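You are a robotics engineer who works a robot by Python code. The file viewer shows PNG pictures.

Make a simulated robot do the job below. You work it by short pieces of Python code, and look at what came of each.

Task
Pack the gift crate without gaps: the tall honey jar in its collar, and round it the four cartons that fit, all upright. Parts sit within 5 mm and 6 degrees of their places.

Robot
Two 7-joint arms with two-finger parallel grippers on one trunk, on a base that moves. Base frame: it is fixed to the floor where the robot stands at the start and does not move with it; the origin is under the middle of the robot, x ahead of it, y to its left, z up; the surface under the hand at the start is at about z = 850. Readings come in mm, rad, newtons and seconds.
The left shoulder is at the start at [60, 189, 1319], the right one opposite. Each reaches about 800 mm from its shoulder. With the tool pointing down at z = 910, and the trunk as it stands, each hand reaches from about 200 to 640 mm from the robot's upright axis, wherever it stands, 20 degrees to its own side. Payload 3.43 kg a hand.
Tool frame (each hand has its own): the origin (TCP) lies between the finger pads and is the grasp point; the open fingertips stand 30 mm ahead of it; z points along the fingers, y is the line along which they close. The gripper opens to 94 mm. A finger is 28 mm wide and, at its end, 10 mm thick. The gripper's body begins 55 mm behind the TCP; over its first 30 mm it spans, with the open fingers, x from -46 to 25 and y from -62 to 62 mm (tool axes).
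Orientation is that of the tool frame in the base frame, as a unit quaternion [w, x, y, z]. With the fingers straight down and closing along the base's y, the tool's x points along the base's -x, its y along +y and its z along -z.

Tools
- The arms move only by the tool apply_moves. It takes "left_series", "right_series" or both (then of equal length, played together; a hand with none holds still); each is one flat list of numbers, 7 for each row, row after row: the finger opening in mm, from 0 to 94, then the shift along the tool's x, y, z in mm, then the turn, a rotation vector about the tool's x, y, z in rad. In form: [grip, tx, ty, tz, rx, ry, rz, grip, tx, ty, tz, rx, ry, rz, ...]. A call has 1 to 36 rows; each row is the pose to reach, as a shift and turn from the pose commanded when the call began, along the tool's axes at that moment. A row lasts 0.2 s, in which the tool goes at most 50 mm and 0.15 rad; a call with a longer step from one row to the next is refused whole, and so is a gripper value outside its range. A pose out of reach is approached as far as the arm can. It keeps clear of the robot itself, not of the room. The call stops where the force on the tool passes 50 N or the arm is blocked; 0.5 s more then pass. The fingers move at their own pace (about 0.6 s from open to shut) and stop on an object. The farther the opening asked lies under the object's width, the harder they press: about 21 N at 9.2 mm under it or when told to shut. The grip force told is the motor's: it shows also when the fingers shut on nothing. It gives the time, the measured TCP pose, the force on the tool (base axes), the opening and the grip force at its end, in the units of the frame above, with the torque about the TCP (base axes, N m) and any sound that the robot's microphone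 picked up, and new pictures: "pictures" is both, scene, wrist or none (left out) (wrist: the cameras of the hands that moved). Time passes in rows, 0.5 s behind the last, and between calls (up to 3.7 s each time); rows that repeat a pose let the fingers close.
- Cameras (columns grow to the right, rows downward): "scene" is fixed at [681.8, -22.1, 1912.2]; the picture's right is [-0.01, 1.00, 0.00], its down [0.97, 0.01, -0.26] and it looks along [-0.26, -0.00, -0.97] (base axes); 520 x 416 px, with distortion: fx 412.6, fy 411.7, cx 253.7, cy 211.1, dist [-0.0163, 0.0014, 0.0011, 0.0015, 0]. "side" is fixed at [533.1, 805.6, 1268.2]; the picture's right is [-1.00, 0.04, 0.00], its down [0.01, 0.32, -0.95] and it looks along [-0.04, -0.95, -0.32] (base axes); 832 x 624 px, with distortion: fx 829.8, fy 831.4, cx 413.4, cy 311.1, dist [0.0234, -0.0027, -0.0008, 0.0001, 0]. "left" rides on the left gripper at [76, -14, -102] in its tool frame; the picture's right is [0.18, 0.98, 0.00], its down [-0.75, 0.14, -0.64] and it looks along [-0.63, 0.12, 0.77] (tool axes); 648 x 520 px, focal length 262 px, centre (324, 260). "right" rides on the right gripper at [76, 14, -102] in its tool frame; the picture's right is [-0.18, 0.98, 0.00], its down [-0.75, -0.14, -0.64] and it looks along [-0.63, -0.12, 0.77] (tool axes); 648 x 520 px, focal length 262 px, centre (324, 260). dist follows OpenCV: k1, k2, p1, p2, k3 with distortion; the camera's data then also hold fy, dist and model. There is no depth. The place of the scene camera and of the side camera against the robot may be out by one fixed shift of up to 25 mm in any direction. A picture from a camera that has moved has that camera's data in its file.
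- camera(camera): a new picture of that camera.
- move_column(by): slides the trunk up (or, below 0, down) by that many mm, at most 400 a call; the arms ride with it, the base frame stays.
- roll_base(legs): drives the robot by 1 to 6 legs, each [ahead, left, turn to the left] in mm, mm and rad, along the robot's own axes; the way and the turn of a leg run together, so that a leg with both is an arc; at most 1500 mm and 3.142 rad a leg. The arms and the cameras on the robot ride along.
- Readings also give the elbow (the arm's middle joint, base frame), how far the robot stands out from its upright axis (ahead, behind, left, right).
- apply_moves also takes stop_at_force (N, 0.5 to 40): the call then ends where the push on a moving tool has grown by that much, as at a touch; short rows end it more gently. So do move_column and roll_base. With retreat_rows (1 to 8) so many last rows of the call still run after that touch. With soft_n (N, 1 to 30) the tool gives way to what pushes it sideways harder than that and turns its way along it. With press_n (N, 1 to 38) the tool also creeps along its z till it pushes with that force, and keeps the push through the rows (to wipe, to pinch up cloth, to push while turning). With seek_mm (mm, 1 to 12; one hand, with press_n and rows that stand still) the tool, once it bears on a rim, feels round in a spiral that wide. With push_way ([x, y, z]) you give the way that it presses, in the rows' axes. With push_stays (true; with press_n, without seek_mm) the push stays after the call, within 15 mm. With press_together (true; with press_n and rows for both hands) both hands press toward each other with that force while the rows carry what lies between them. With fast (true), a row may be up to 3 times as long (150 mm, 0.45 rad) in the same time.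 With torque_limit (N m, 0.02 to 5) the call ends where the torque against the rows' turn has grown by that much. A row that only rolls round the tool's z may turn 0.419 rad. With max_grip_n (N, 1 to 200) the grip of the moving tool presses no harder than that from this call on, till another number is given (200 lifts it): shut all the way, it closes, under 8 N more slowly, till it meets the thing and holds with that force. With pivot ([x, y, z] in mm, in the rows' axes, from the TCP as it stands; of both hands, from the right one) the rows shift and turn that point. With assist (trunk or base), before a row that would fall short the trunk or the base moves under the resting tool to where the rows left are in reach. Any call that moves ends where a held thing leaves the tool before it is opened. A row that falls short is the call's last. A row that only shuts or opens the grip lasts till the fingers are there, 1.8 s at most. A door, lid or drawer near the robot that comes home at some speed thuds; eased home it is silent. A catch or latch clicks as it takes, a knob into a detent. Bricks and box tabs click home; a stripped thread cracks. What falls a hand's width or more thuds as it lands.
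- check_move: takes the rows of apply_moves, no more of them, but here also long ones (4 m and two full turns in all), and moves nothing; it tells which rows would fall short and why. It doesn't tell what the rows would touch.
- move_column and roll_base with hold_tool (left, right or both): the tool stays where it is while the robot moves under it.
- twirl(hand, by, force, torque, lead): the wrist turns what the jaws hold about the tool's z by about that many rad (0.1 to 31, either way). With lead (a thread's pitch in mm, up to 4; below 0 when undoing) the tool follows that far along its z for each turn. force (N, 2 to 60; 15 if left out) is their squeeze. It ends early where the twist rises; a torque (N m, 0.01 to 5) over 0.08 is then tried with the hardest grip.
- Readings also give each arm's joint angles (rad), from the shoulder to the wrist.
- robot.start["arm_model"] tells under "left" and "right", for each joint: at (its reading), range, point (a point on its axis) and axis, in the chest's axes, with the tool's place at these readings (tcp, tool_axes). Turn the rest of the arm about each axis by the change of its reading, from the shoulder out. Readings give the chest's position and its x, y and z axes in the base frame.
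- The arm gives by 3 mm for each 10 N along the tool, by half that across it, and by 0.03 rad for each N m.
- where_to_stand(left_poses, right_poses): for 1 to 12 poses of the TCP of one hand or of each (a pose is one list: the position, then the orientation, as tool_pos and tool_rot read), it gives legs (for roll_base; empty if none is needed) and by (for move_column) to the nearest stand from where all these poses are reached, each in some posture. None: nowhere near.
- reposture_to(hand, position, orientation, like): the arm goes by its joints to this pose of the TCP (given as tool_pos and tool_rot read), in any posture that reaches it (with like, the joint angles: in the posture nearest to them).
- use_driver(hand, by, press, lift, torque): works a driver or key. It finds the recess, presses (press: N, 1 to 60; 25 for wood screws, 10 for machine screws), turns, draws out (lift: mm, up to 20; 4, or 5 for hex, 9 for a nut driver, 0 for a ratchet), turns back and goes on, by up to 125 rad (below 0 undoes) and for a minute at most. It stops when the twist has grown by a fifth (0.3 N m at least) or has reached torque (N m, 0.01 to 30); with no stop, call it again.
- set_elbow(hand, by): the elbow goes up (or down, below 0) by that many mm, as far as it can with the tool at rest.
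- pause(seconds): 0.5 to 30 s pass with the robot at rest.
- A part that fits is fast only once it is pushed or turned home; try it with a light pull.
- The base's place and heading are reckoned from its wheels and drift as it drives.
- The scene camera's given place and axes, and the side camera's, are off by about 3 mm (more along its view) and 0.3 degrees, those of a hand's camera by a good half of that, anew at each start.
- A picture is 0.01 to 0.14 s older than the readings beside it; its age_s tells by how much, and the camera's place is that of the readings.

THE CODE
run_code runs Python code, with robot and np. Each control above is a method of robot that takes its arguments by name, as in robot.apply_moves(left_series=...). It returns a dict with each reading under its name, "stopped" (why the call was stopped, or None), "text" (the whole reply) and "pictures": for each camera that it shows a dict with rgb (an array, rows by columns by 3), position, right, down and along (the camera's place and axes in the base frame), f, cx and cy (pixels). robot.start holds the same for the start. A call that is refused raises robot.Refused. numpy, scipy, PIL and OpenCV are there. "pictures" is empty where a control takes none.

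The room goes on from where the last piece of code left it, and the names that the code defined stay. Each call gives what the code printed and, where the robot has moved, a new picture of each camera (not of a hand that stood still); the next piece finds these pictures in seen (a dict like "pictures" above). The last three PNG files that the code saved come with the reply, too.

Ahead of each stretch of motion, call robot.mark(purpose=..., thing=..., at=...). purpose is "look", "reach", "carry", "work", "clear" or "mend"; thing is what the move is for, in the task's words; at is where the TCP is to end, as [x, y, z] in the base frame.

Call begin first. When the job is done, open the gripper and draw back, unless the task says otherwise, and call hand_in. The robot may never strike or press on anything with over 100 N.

Request:
begin()

```text
The code runs in /workdir/runs/start0.
time: 0.0
left_tool_pos: [399.9, 107.6, 1173.9]
left_tool_rot: [-0.001, -0.001, 1.0, 0.0]
left_wrist_force: [-0.2, 0.5, 0.0]
left_moment: [0.05, -0.04, 0.01]
left_opening: 93.9
left_finger_force: 0.0
left_joint angles: [-0.234, 0.398, 0.113, 2.047, 0.0, 0.583, 0.234]
left_elbow: [223.3, 149.7, 1588.0]
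right_tool_pos: [314.5, -156.9, 1131.9]
right_tool_rot: [-0.001, 0.0, 1.0, 0.0]
right_wrist_force: [-0.3, 0.2, 0.2]
right_moment: [0.02, 0.03, -0.01]
right_opening: 93.7
right_finger_force: 0.0
right_joint angles: [-0.133, 0.164, 0.436, 2.253, 0.0, 0.29, 0.133]
right_elbow: [203.6, -172.1, 1587.0]
trunk travel left (down, up): [-891.0, 99.0]
robot x, y, heading: [1.8, 1.0, -0.004]
stands out: [449.0, 230.0, 268.0, 263.0]
chest position: [1.7, -0.2, 1318.8]
chest axes: [[1.0, 0.0, -0.0013], [0.0, 1.0, 0.0001], [0.0013, -0.0001, 1.0]]
at 0 s; pictures: scene, right, left, side
```

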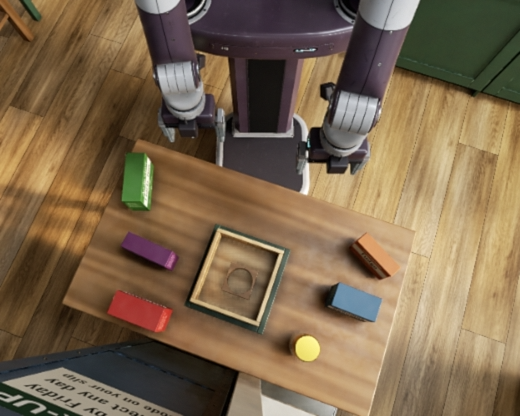

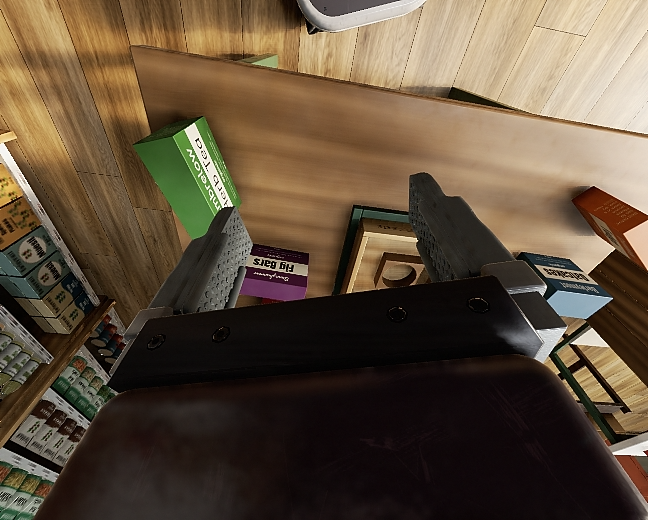

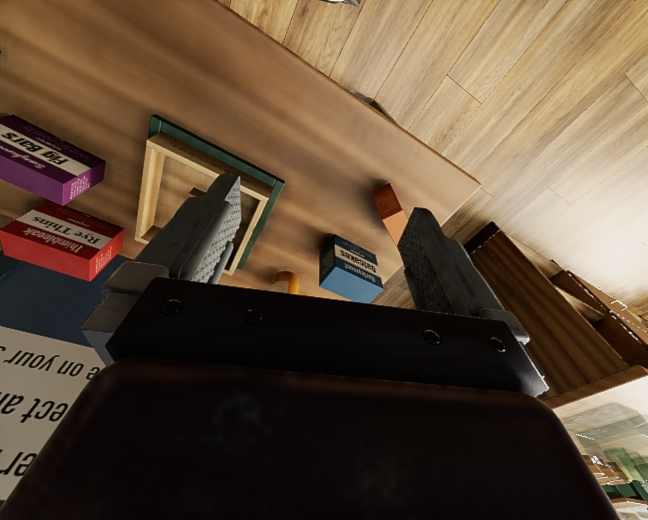

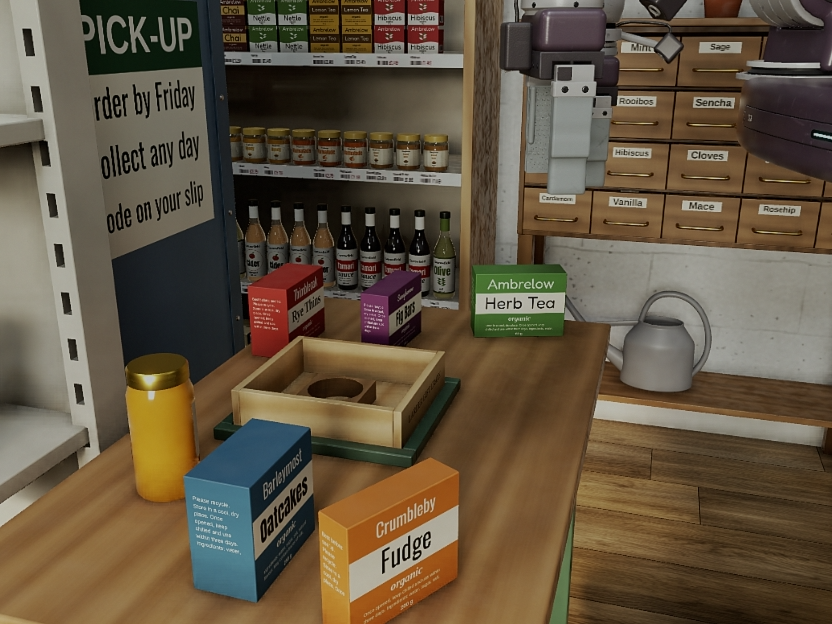

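```python
import cv2, json
from PIL import Image
print(robot.start.keys())
P=robot.start['pictures']
for k,v in P.items():
    print(k,{a:(b if a!='rgb' else b.shape) for a,b in v.items()})
    Image.fromarray(v['rgb']).save(f'/workdir/runs/start0/s_{k}.png')
def crop(img,x0,y0,x1,y1,s,name,grid=10):
    c=img[y0:y1,x0:x1]
    c=cv2.resize(c,None,fx=s,fy=s,interpolation=cv2.INTER_CUBIC).copy()
    if grid:
        for x in range((x0//grid+1)*grid,x1,grid):
            X=int((x-x0+0.5)*s)
            cv2.line(c,(X,0),(X,6),(255,255,255),1)
            if x%(grid*2)==0: cv2.putText(c,str(x),(X-12,18),cv2.FONT_HERSHEY_SIMPLEX,0.38,(255,255,255),1)
        for y in range((y0//grid+1)*grid,y1,grid):
            Y=int((y-y0+0.5)*s)
            cv2.line(c,(0,Y),(6,Y),(255,255,255),1)
            if y%(grid*2)==0: cv2.putText(c,str(y),(8,Y+4),cv2.FONT_HERSHEY_SIMPLEX,0.38,(255,255,255),1)
    Image.fromarray(c).save(name)
crop(P['scene']['rgb'],50,120,430,416,3,'a.png')
crop(P['side']['rgb'],100,240,620,624,2,'b.png',20)
print(robot.start['arm_model'])
```

```text
dict_keys(['stopped', 'text', 'time', 'left_tool_pos', 'left_tool_rot', 'left_wrist_force', 'left_moment', 'left_opening', 'left_finger_force', 'left_joint angles', 'left_elbow', 'right_tool_pos', 'right_tool_rot', 'right_wrist_force', 'right_moment', 'right_opening', 'right_finger_force', 'right_joint angles', 'right_elbow', 'trunk travel left (down, up)', 'robot x, y, heading', 'stands out', 'chest position', 'chest axes', 'pictures', 'arm_model'])
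scene {'position': array([ 681.8,  -22.1, 1912.2]), 'right': array([-0.0137,  0.9999,  0.    ]), 'down': array([ 0.9665,  0.0132, -0.2562]), 'along': array([-0.2561, -0.0035, -0.9666]), 'f': 412.6, 'cx': 253.7, 'cy': 211.1, 'fy': 411.7, 'dist': array([-0.0163,  0.0014,  0.0011,  0.0015,  0.    ]), 'model': 'radial', 'age_s': 0.099, 'rgb': (416, 520, 3)}
right {'position': array([ 237. , -141.2, 1234. ]), 'right': array([1.851e-01, 9.827e-01, 6.000e-04]), 'down': array([ 0.7542, -0.1424,  0.6411]), 'along': array([ 0.6301, -0.1182, -0.7675]), 'f': 262.2, 'cx': 324.0, 'cy': 260.0, 'age_s': 0.111, 'rgb': (520, 648, 3)}
left {'position': array([ 322.8,   94.7, 1275.6]), 'right': array([-1.847e-01,  9.828e-01, -5.000e-04]), 'down': array([0.754 , 0.142 , 0.6413]), 'along': array([ 0.6303,  0.118 , -0.7673]), 'f': 262.2, 'cx': 324.0, 'cy': 260.0, 'age_s': 0.121, 'rgb': (520, 648, 3)}
side {'position': array([ 533.1,  805.6, 1268.2]), 'right': array([-0.9992,  0.0396,  0.    ]), 'down': array([ 0.0127,  0.3206, -0.9471]), 'along': array([-0.0375, -0.9464, -0.3209]), 'f': 829.8, 'cx': 413.4, 'cy': 311.1, 'fy': 831.4, 'dist': array([ 0.0234, -0.0027, -0.0008,  0.0001,  0.    ]), 'model': 'radial', 'age_s': 0.096, 'rgb': (624, 832, 3)}
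{'left': {'at': [-0.23353, 0.39846, 0.11397, 2.04657, -0.00017, 0.58242, 0.2337], 'range': [[-2.25147, 2.25147], [-0.31416, 2.70526], [-0.45379, 1.65806], [0.03491, 2.56563], [-2.86234, 2.86234], [-2.00713, 0.95993], [-3.00197, 3.00197]], 'point': [[58.5, 189.0, -99.5], [58.3, 189.0, 0.5], [118.1, 174.8, 146.8], [223.1, 149.8, 268.4], [297.6, 132.0, 215.3], [396.3, 108.6, 61.8], [396.4, 108.6, -8.2]], 'axis': [[-0.0013, 0.0001, 1.0], [0.2315, 0.9728, 0.0002], [0.2315, 0.9728, 0.0002], [0.2315, 0.9728, 0.0002], [-0.5363, 0.1275, 0.8343], [0.2316, 0.9728, 0.0003], [-0.0015, 0.0001, 1.0]], 'slides': [False, False, False, False, False, False, False], 'tcp': [396.6, 108.6, -143.2], 'tool_axes': [[-1.0, 0.0, -0.0015], [0.0, 1.0, -0.0001], [0.0015, -0.0001, -1.0]]}, 'right': {'at': [-0.13195, 0.16319, 0.43633, 2.25235, -0.00017, 0.28955, 0.13212], 'range': [[-2.25147, 2.25147], [-0.31416, 2.70526], [-0.45379, 1.65806], [0.03491, 2.56563], [-2.86234, 2.86234], [-2.00713, 0.95993], [-3.00197, 3.00197]], 'point': [[58.5, -188.7, -99.5], [58.3, -188.6, 0.5], [83.7, -185.2, 157.2], [200.8, -169.7, 268.8], [258.3, -162.1, 195.9], [310.6, -155.2, 19.6], [310.7, -155.2, -50.4]], 'axis': [[0.0013, -0.0001, -1.0], [-0.1315, 0.9913, -0.0003], [-0.1315, 0.9913, -0.0003], [-0.1315, 0.9913, -0.0003], [0.2843, 0.0374, -0.958], [-0.1318, 0.9913, -0.0004], [0.0013, -0.0002, -1.0]], 'slides': [False, False, False, False, False, False, False], 'tcp': [310.9, -155.2, -185.4], 'tool_axes': [[-1.0, 0.0, -0.0013], [0.0, 1.0, -0.0002], [0.0013, -0.0002, -1.0]]}}
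at 0 s; pictures: s_side.png, a.png, b.png
```

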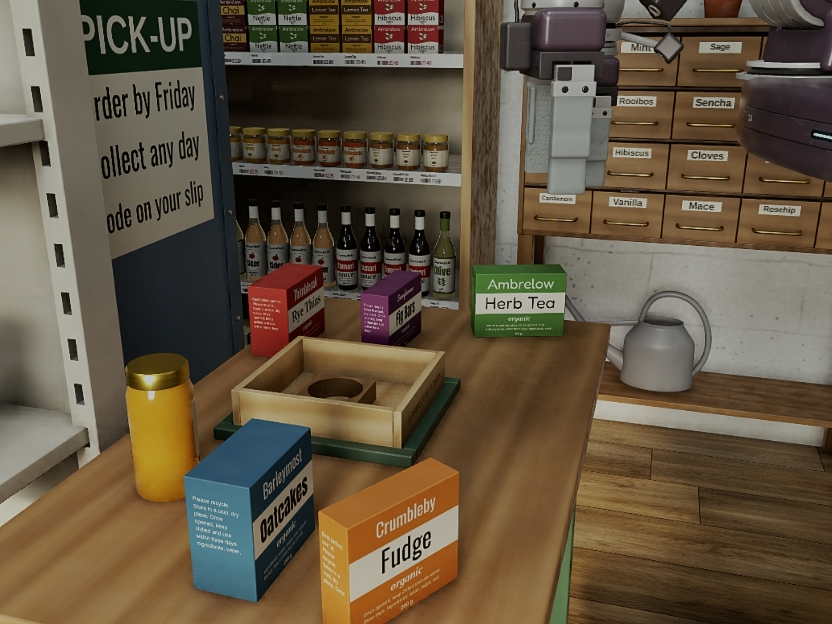

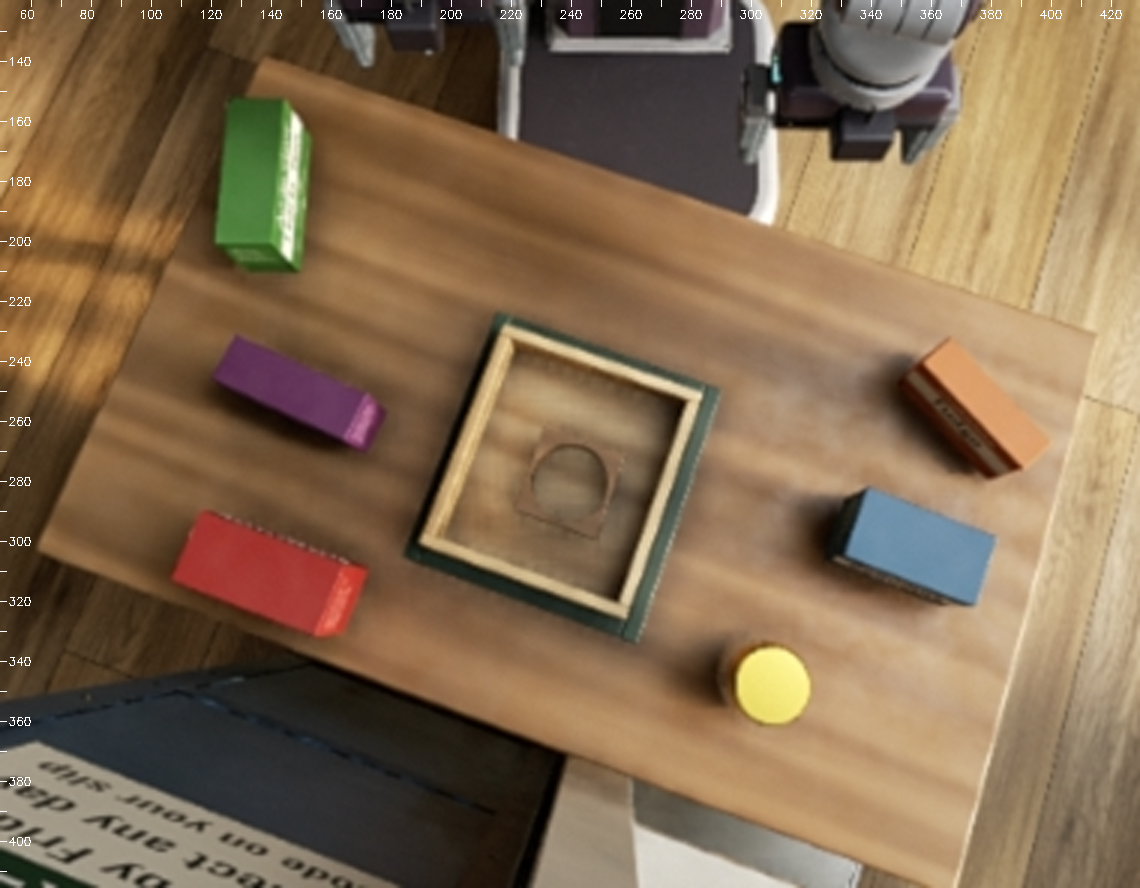

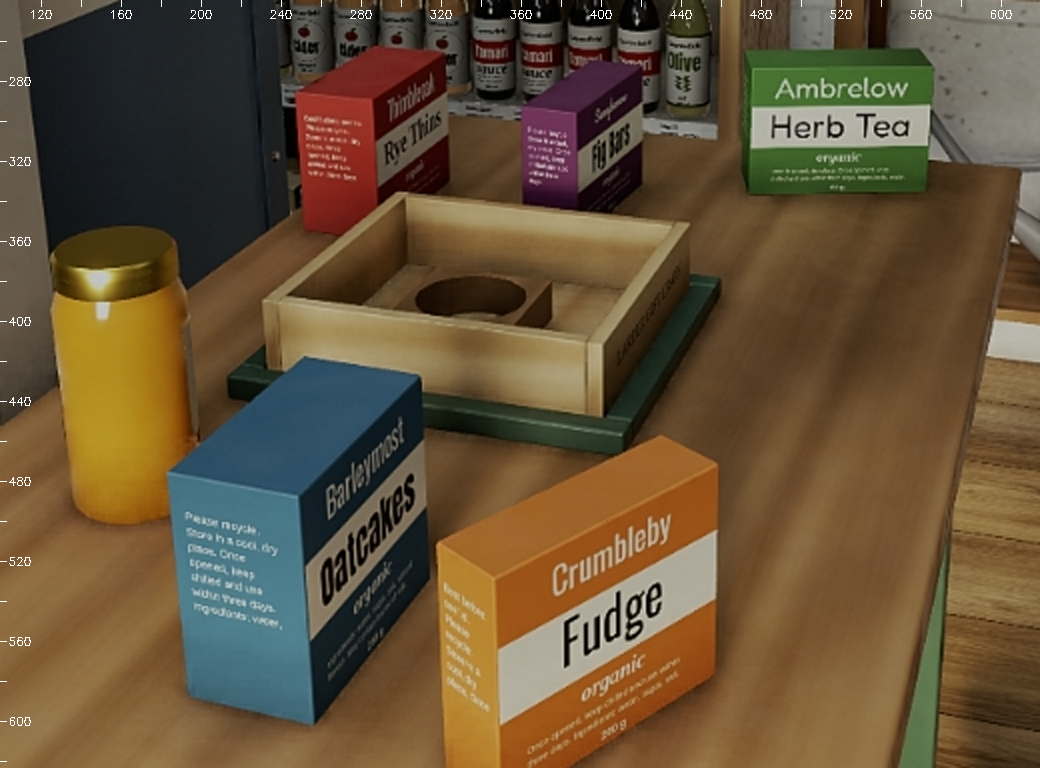

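```python
def avg(cam,n=6):
    acc=[]
    for i in range(n):
        r=robot.camera(camera=cam); p=r['pictures'][cam]; acc.append(p['rgb'].astype(np.float32))
    p=dict(p); p['rgb']=np.clip(np.mean(acc,0)+0.5,0,255).astype(np.uint8); return p
C0={k:avg(k) for k in ['scene','side','left','right']}
print({k:(v['position'],v['along']) for k,v in C0.items()})
def crop(img,x0,y0,x1,y1,s,name=None,grid=10,gamma=1.0,pts=None,lines=None):
    c=img[y0:y1,x0:x1]
    if gamma!=1: c=(255*(c/255.)**gamma).astype(np.uint8)
    c=cv2.resize(c,None,fx=s,fy=s,interpolation=cv2.INTER_CUBIC).copy()
    T=lambda p:(int(round(((p[0]-x0+0.5)*s-0.5)*16)),int(round(((p[1]-y0+0.5)*s-0.5)*16)))
    if lines is not None:
        for a,b in lines: cv2.line(c,T(a),T(b),(0,255,255),1,cv2.LINE_AA,4)
    if pts is not None:
        for p in pts: cv2.circle(c,T(p),2*16,(255,0,255),1,cv2.LINE_AA,4)
    if grid:
        for x in range((x0//grid+1)*grid,x1,grid):
            X=int((x-x0+0.5)*s)
            cv2.line(c,(X,0),(X,6),(255,255,255),1)
            cv2.putText(c,str(x),(X-12,18),cv2.FONT_HERSHEY_SIMPLEX,0.38,(255,255,255),1)
        for y in range((y0//grid+1)*grid,y1,grid):
            Y=int((y-y0+0.5)*s)
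            cv2.line(c,(0,Y),(6,Y),(255,255,255),1)
            cv2.putText(c,str(y),(8,Y+4),cv2.FONT_HERSHEY_SIMPLEX,0.38,(255,255,255),1)
    if name: Image.fromarray(c).save(name)
    return c
crop(C0['scene']['rgb'],175,215,300,340,8,'a.png')
crop(C0['side']['rgb'],200,320,480,480,4,'b.png',20,0.7)
crop(C0['left']['rgb'],120,100,300,290,5,'c.png',10,0.8);
```

```text
{'scene': (array([ 681.8,  -22.1, 1912.2]), array([-0.2561, -0.0035, -0.9666])), 'side': (array([ 533.1,  805.6, 1268.2]), array([-0.0375, -0.9464, -0.3209])), 'left': (array([ 322.8,   94.7, 1275.6]), array([ 0.6303,  0.118 , -0.7673])), 'right': (array([ 237. , -141.2, 1234. ]), array([ 0.6301, -0.1182, -0.7675]))}
at 0 s; pictures: a.png, b.png, c.png
```

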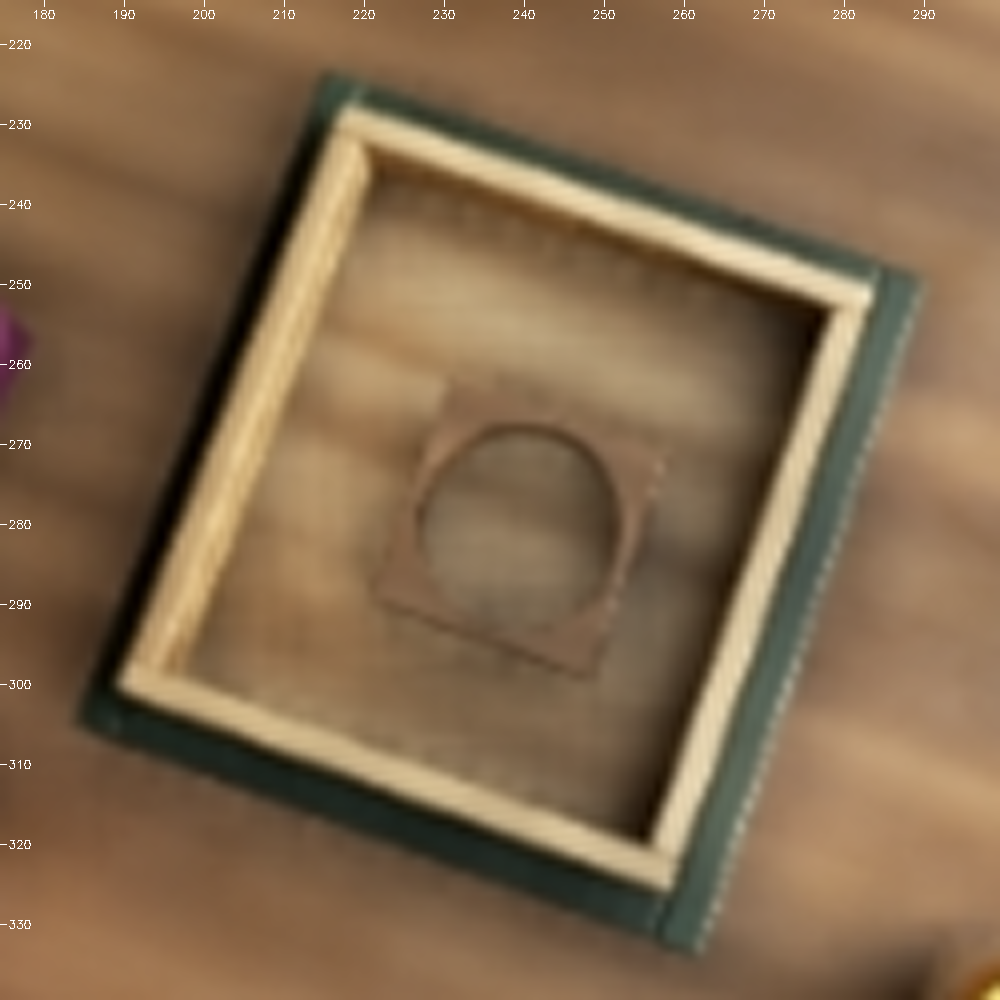

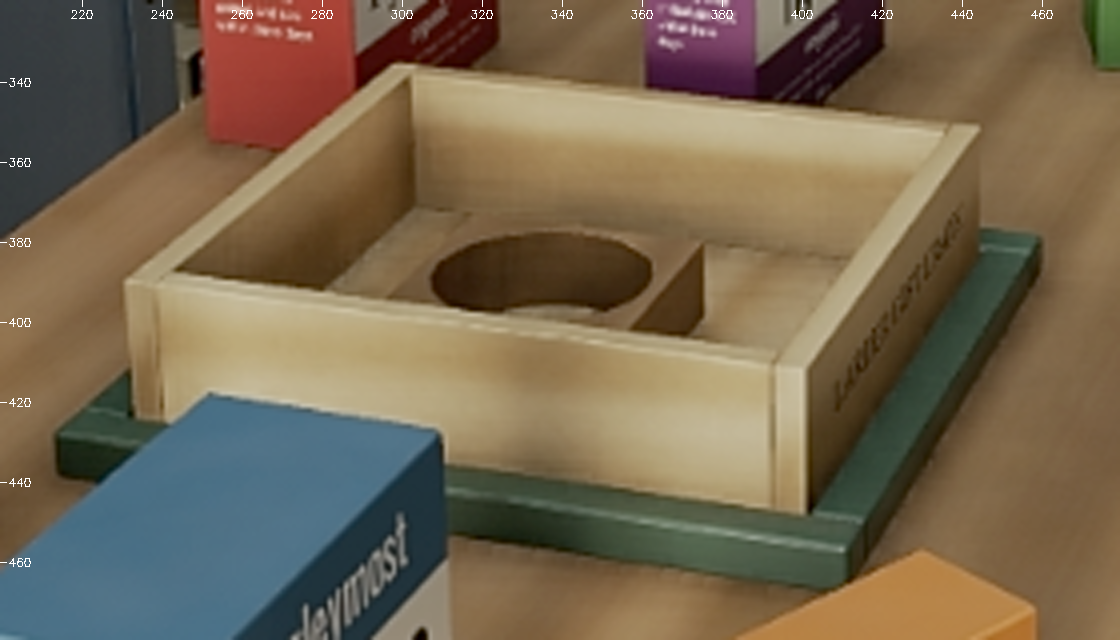

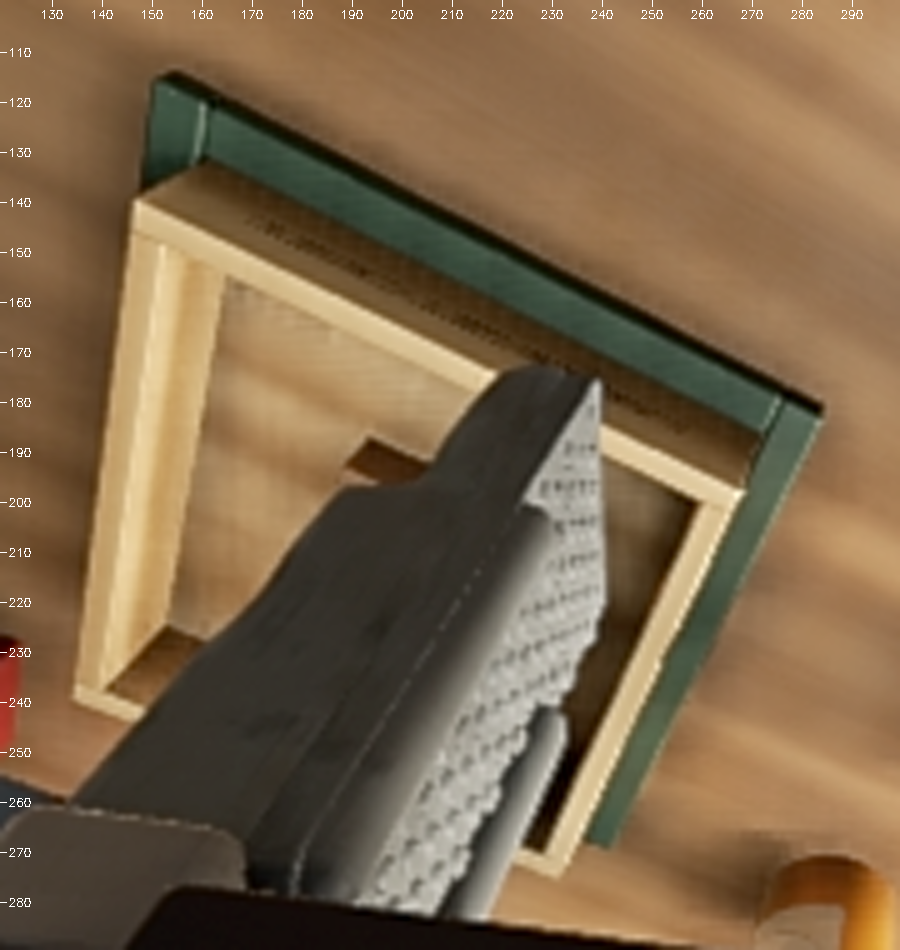

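```python
crop(C0['side']['rgb'],235,250,585,370,4,'a.png',20,0.7)
crop(C0['side']['rgb'],110,340,470,624,3,'b.png',20,0.7)
crop(C0['right']['rgb'],120,100,440,320,4,'c.png',10,0.8);
```

```text
at 0 s; pictures: a.png, b.png, c.png
```

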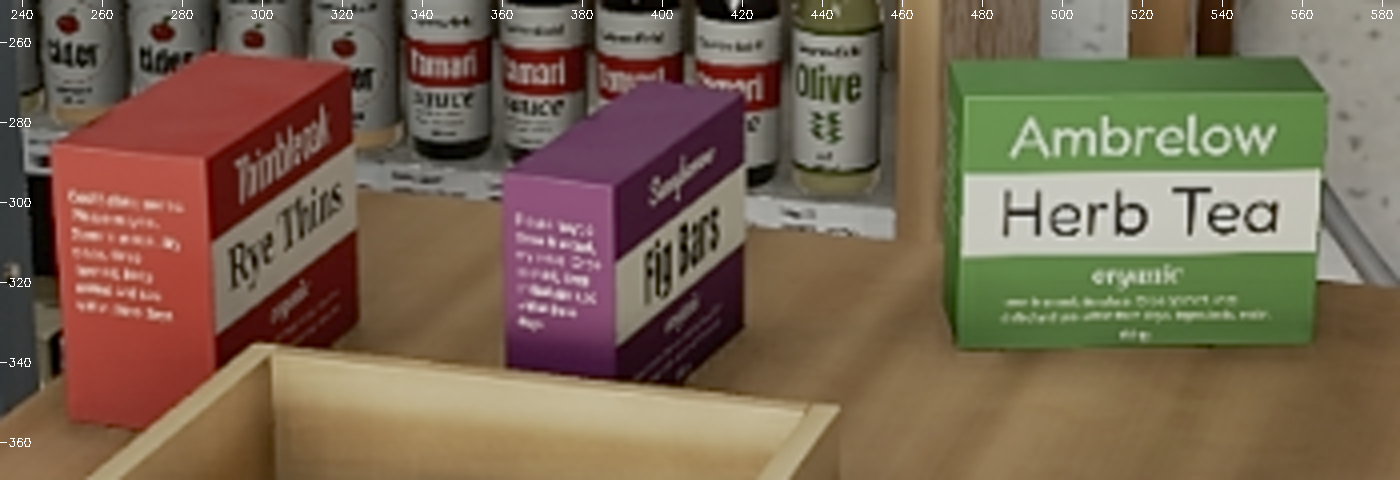

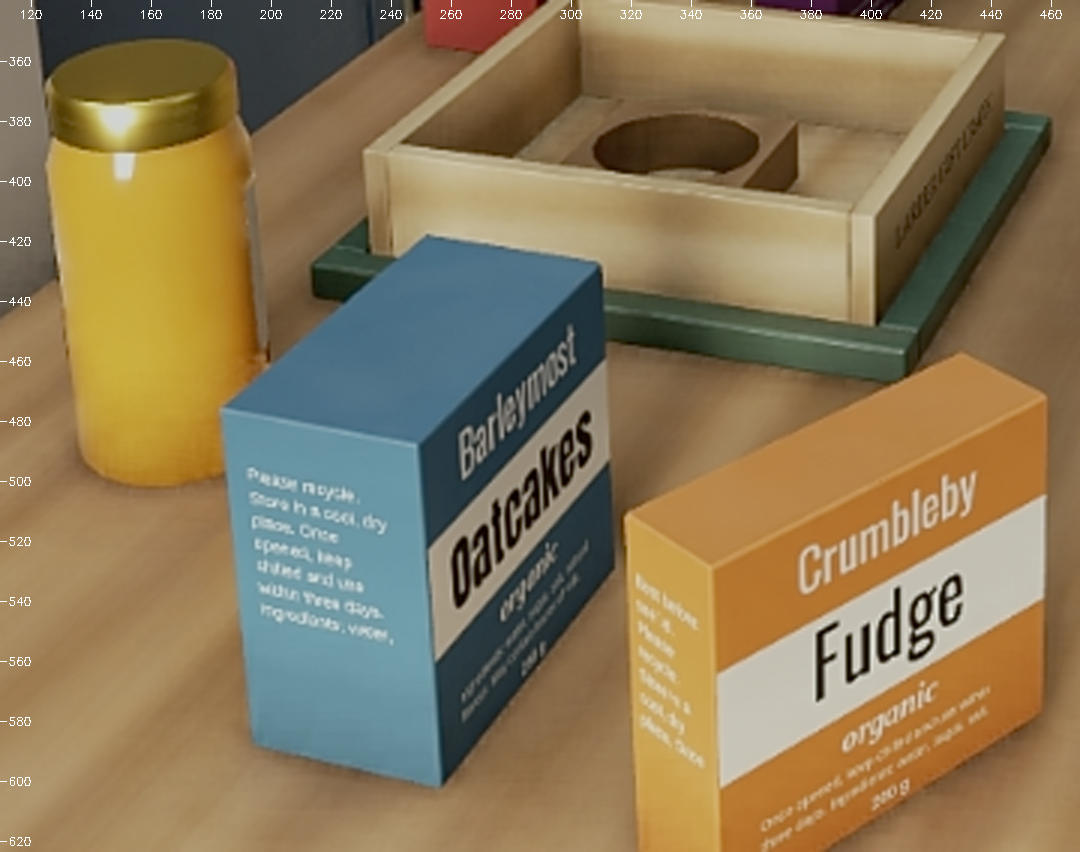

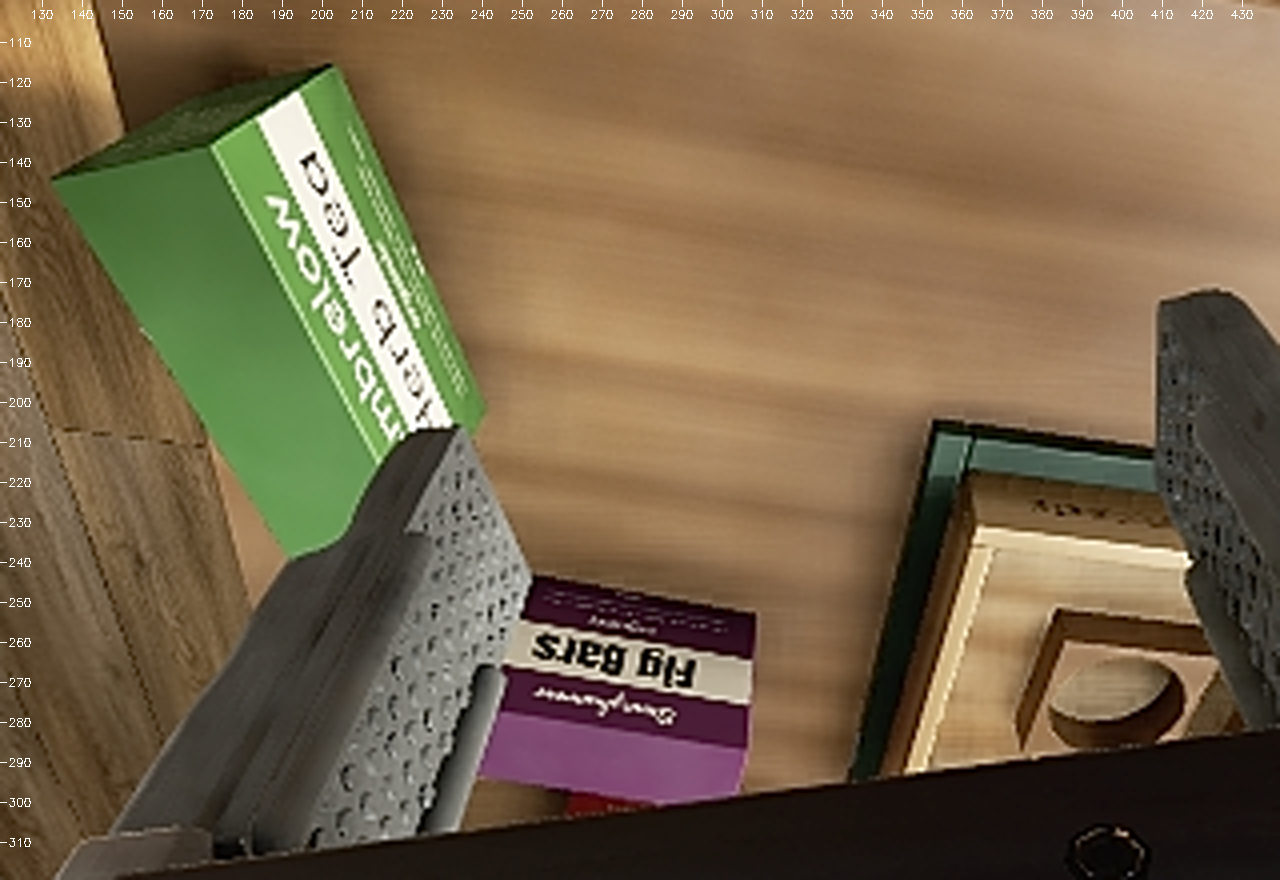

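```python
crop(C0['left']['rgb'],0,105,140,295,6,'a.png',10,0.7)
crop(C0['left']['rgb'],260,170,420,315,6,'b.png',10,0.7)
crop(C0['right']['rgb'],500,175,648,335,6,'c.png',10,0.7);
```

```text
at 0 s; pictures: a.png, b.png, c.png
```

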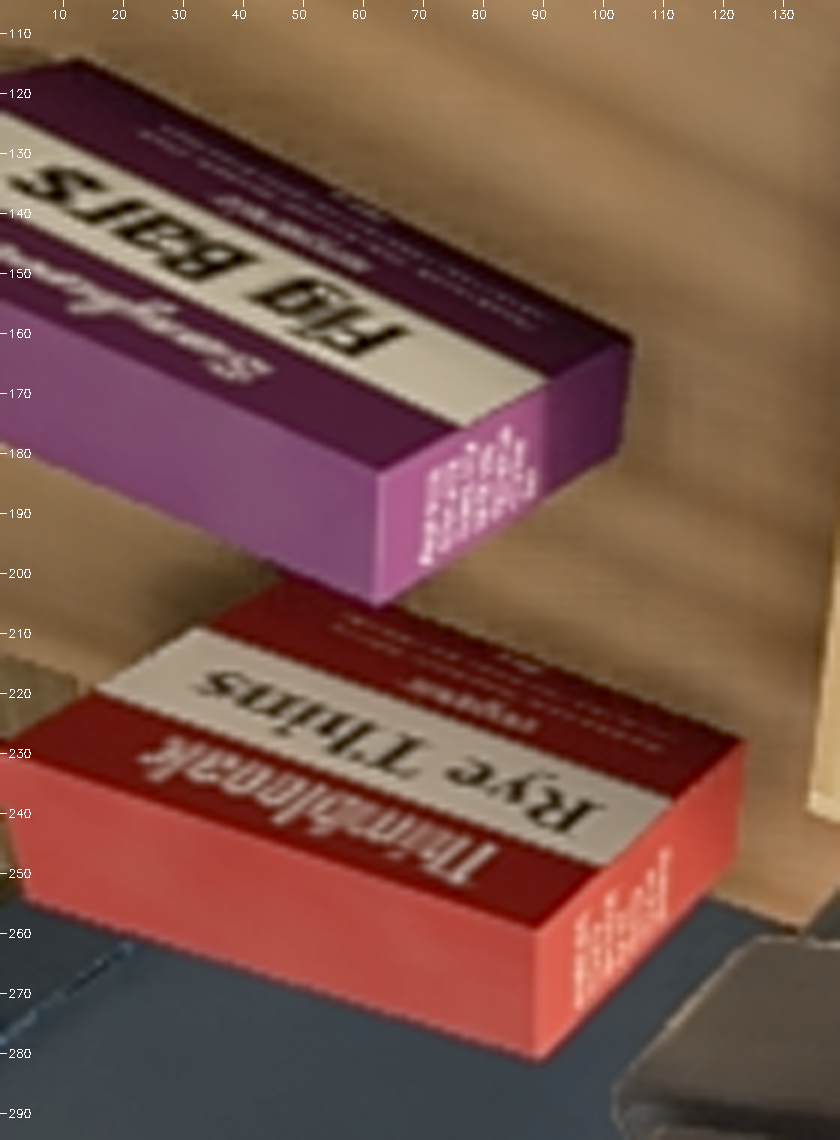

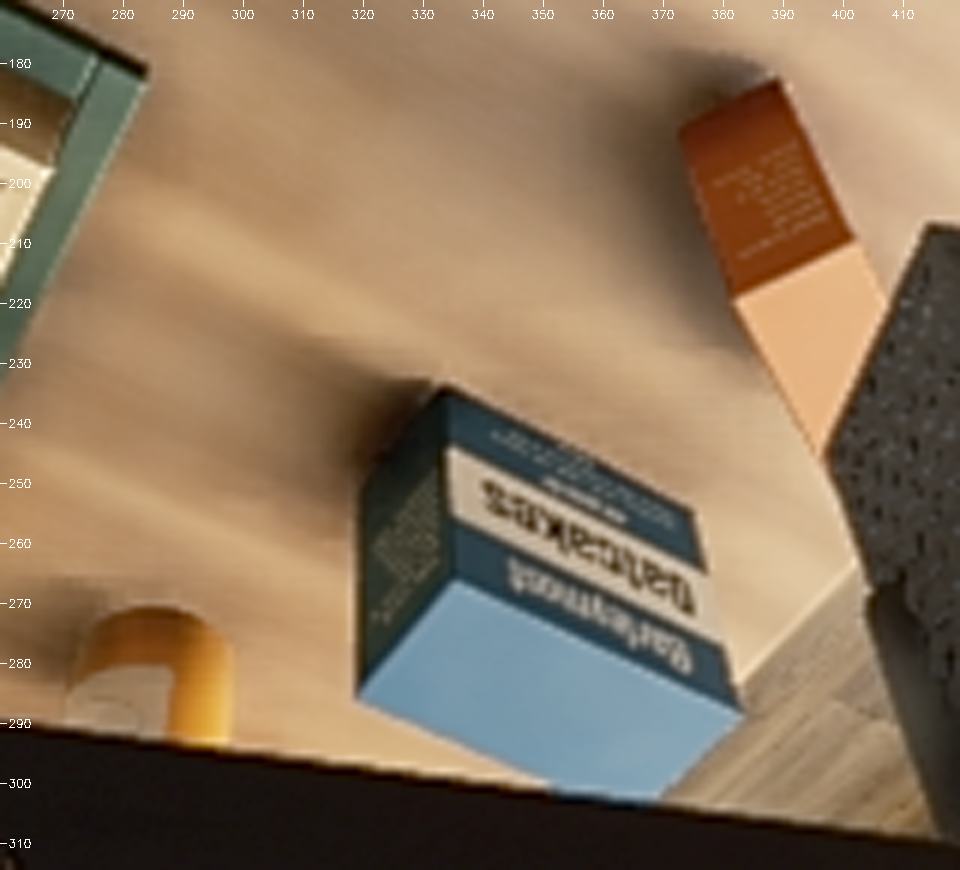

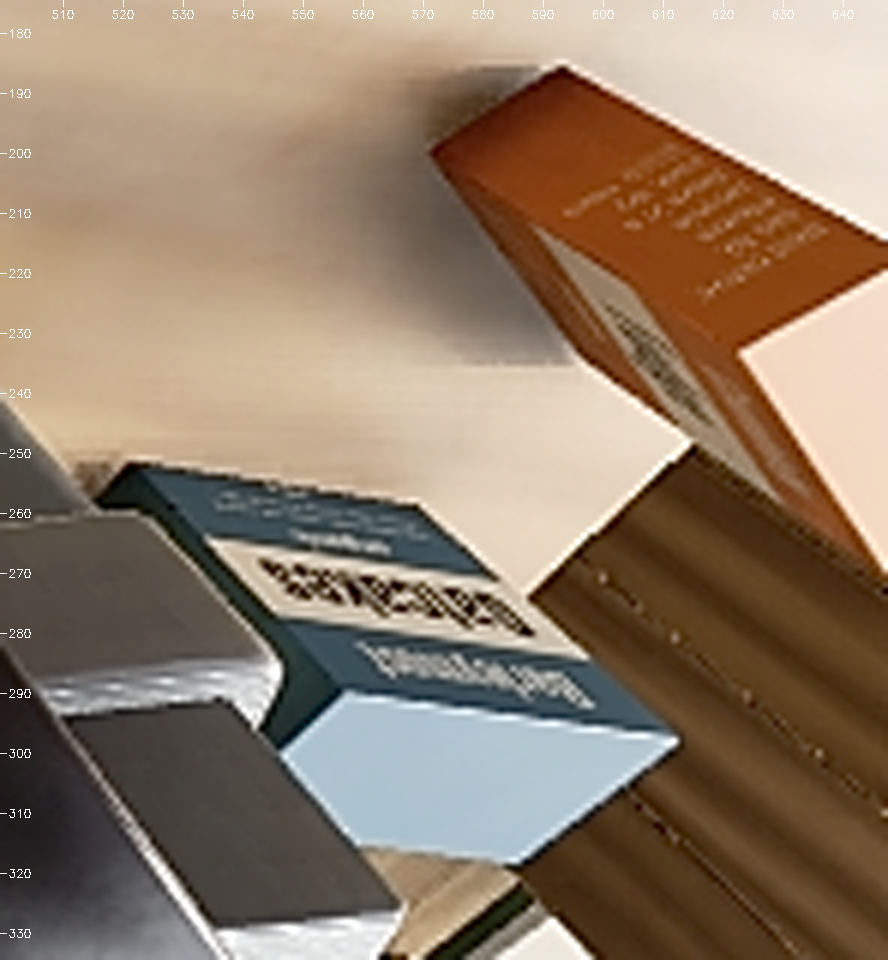

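```python
crop(C0['scene']['rgb'],100,220,190,340,9,'a.png',10,0.8)
crop(C0['scene']['rgb'],105,135,175,220,10,'b.png',10,0.8)
crop(C0['scene']['rgb'],280,222,420,370,7,'c.png',10,0.8);
```

```text
at 0 s; pictures: a.png, b.png, c.png
```

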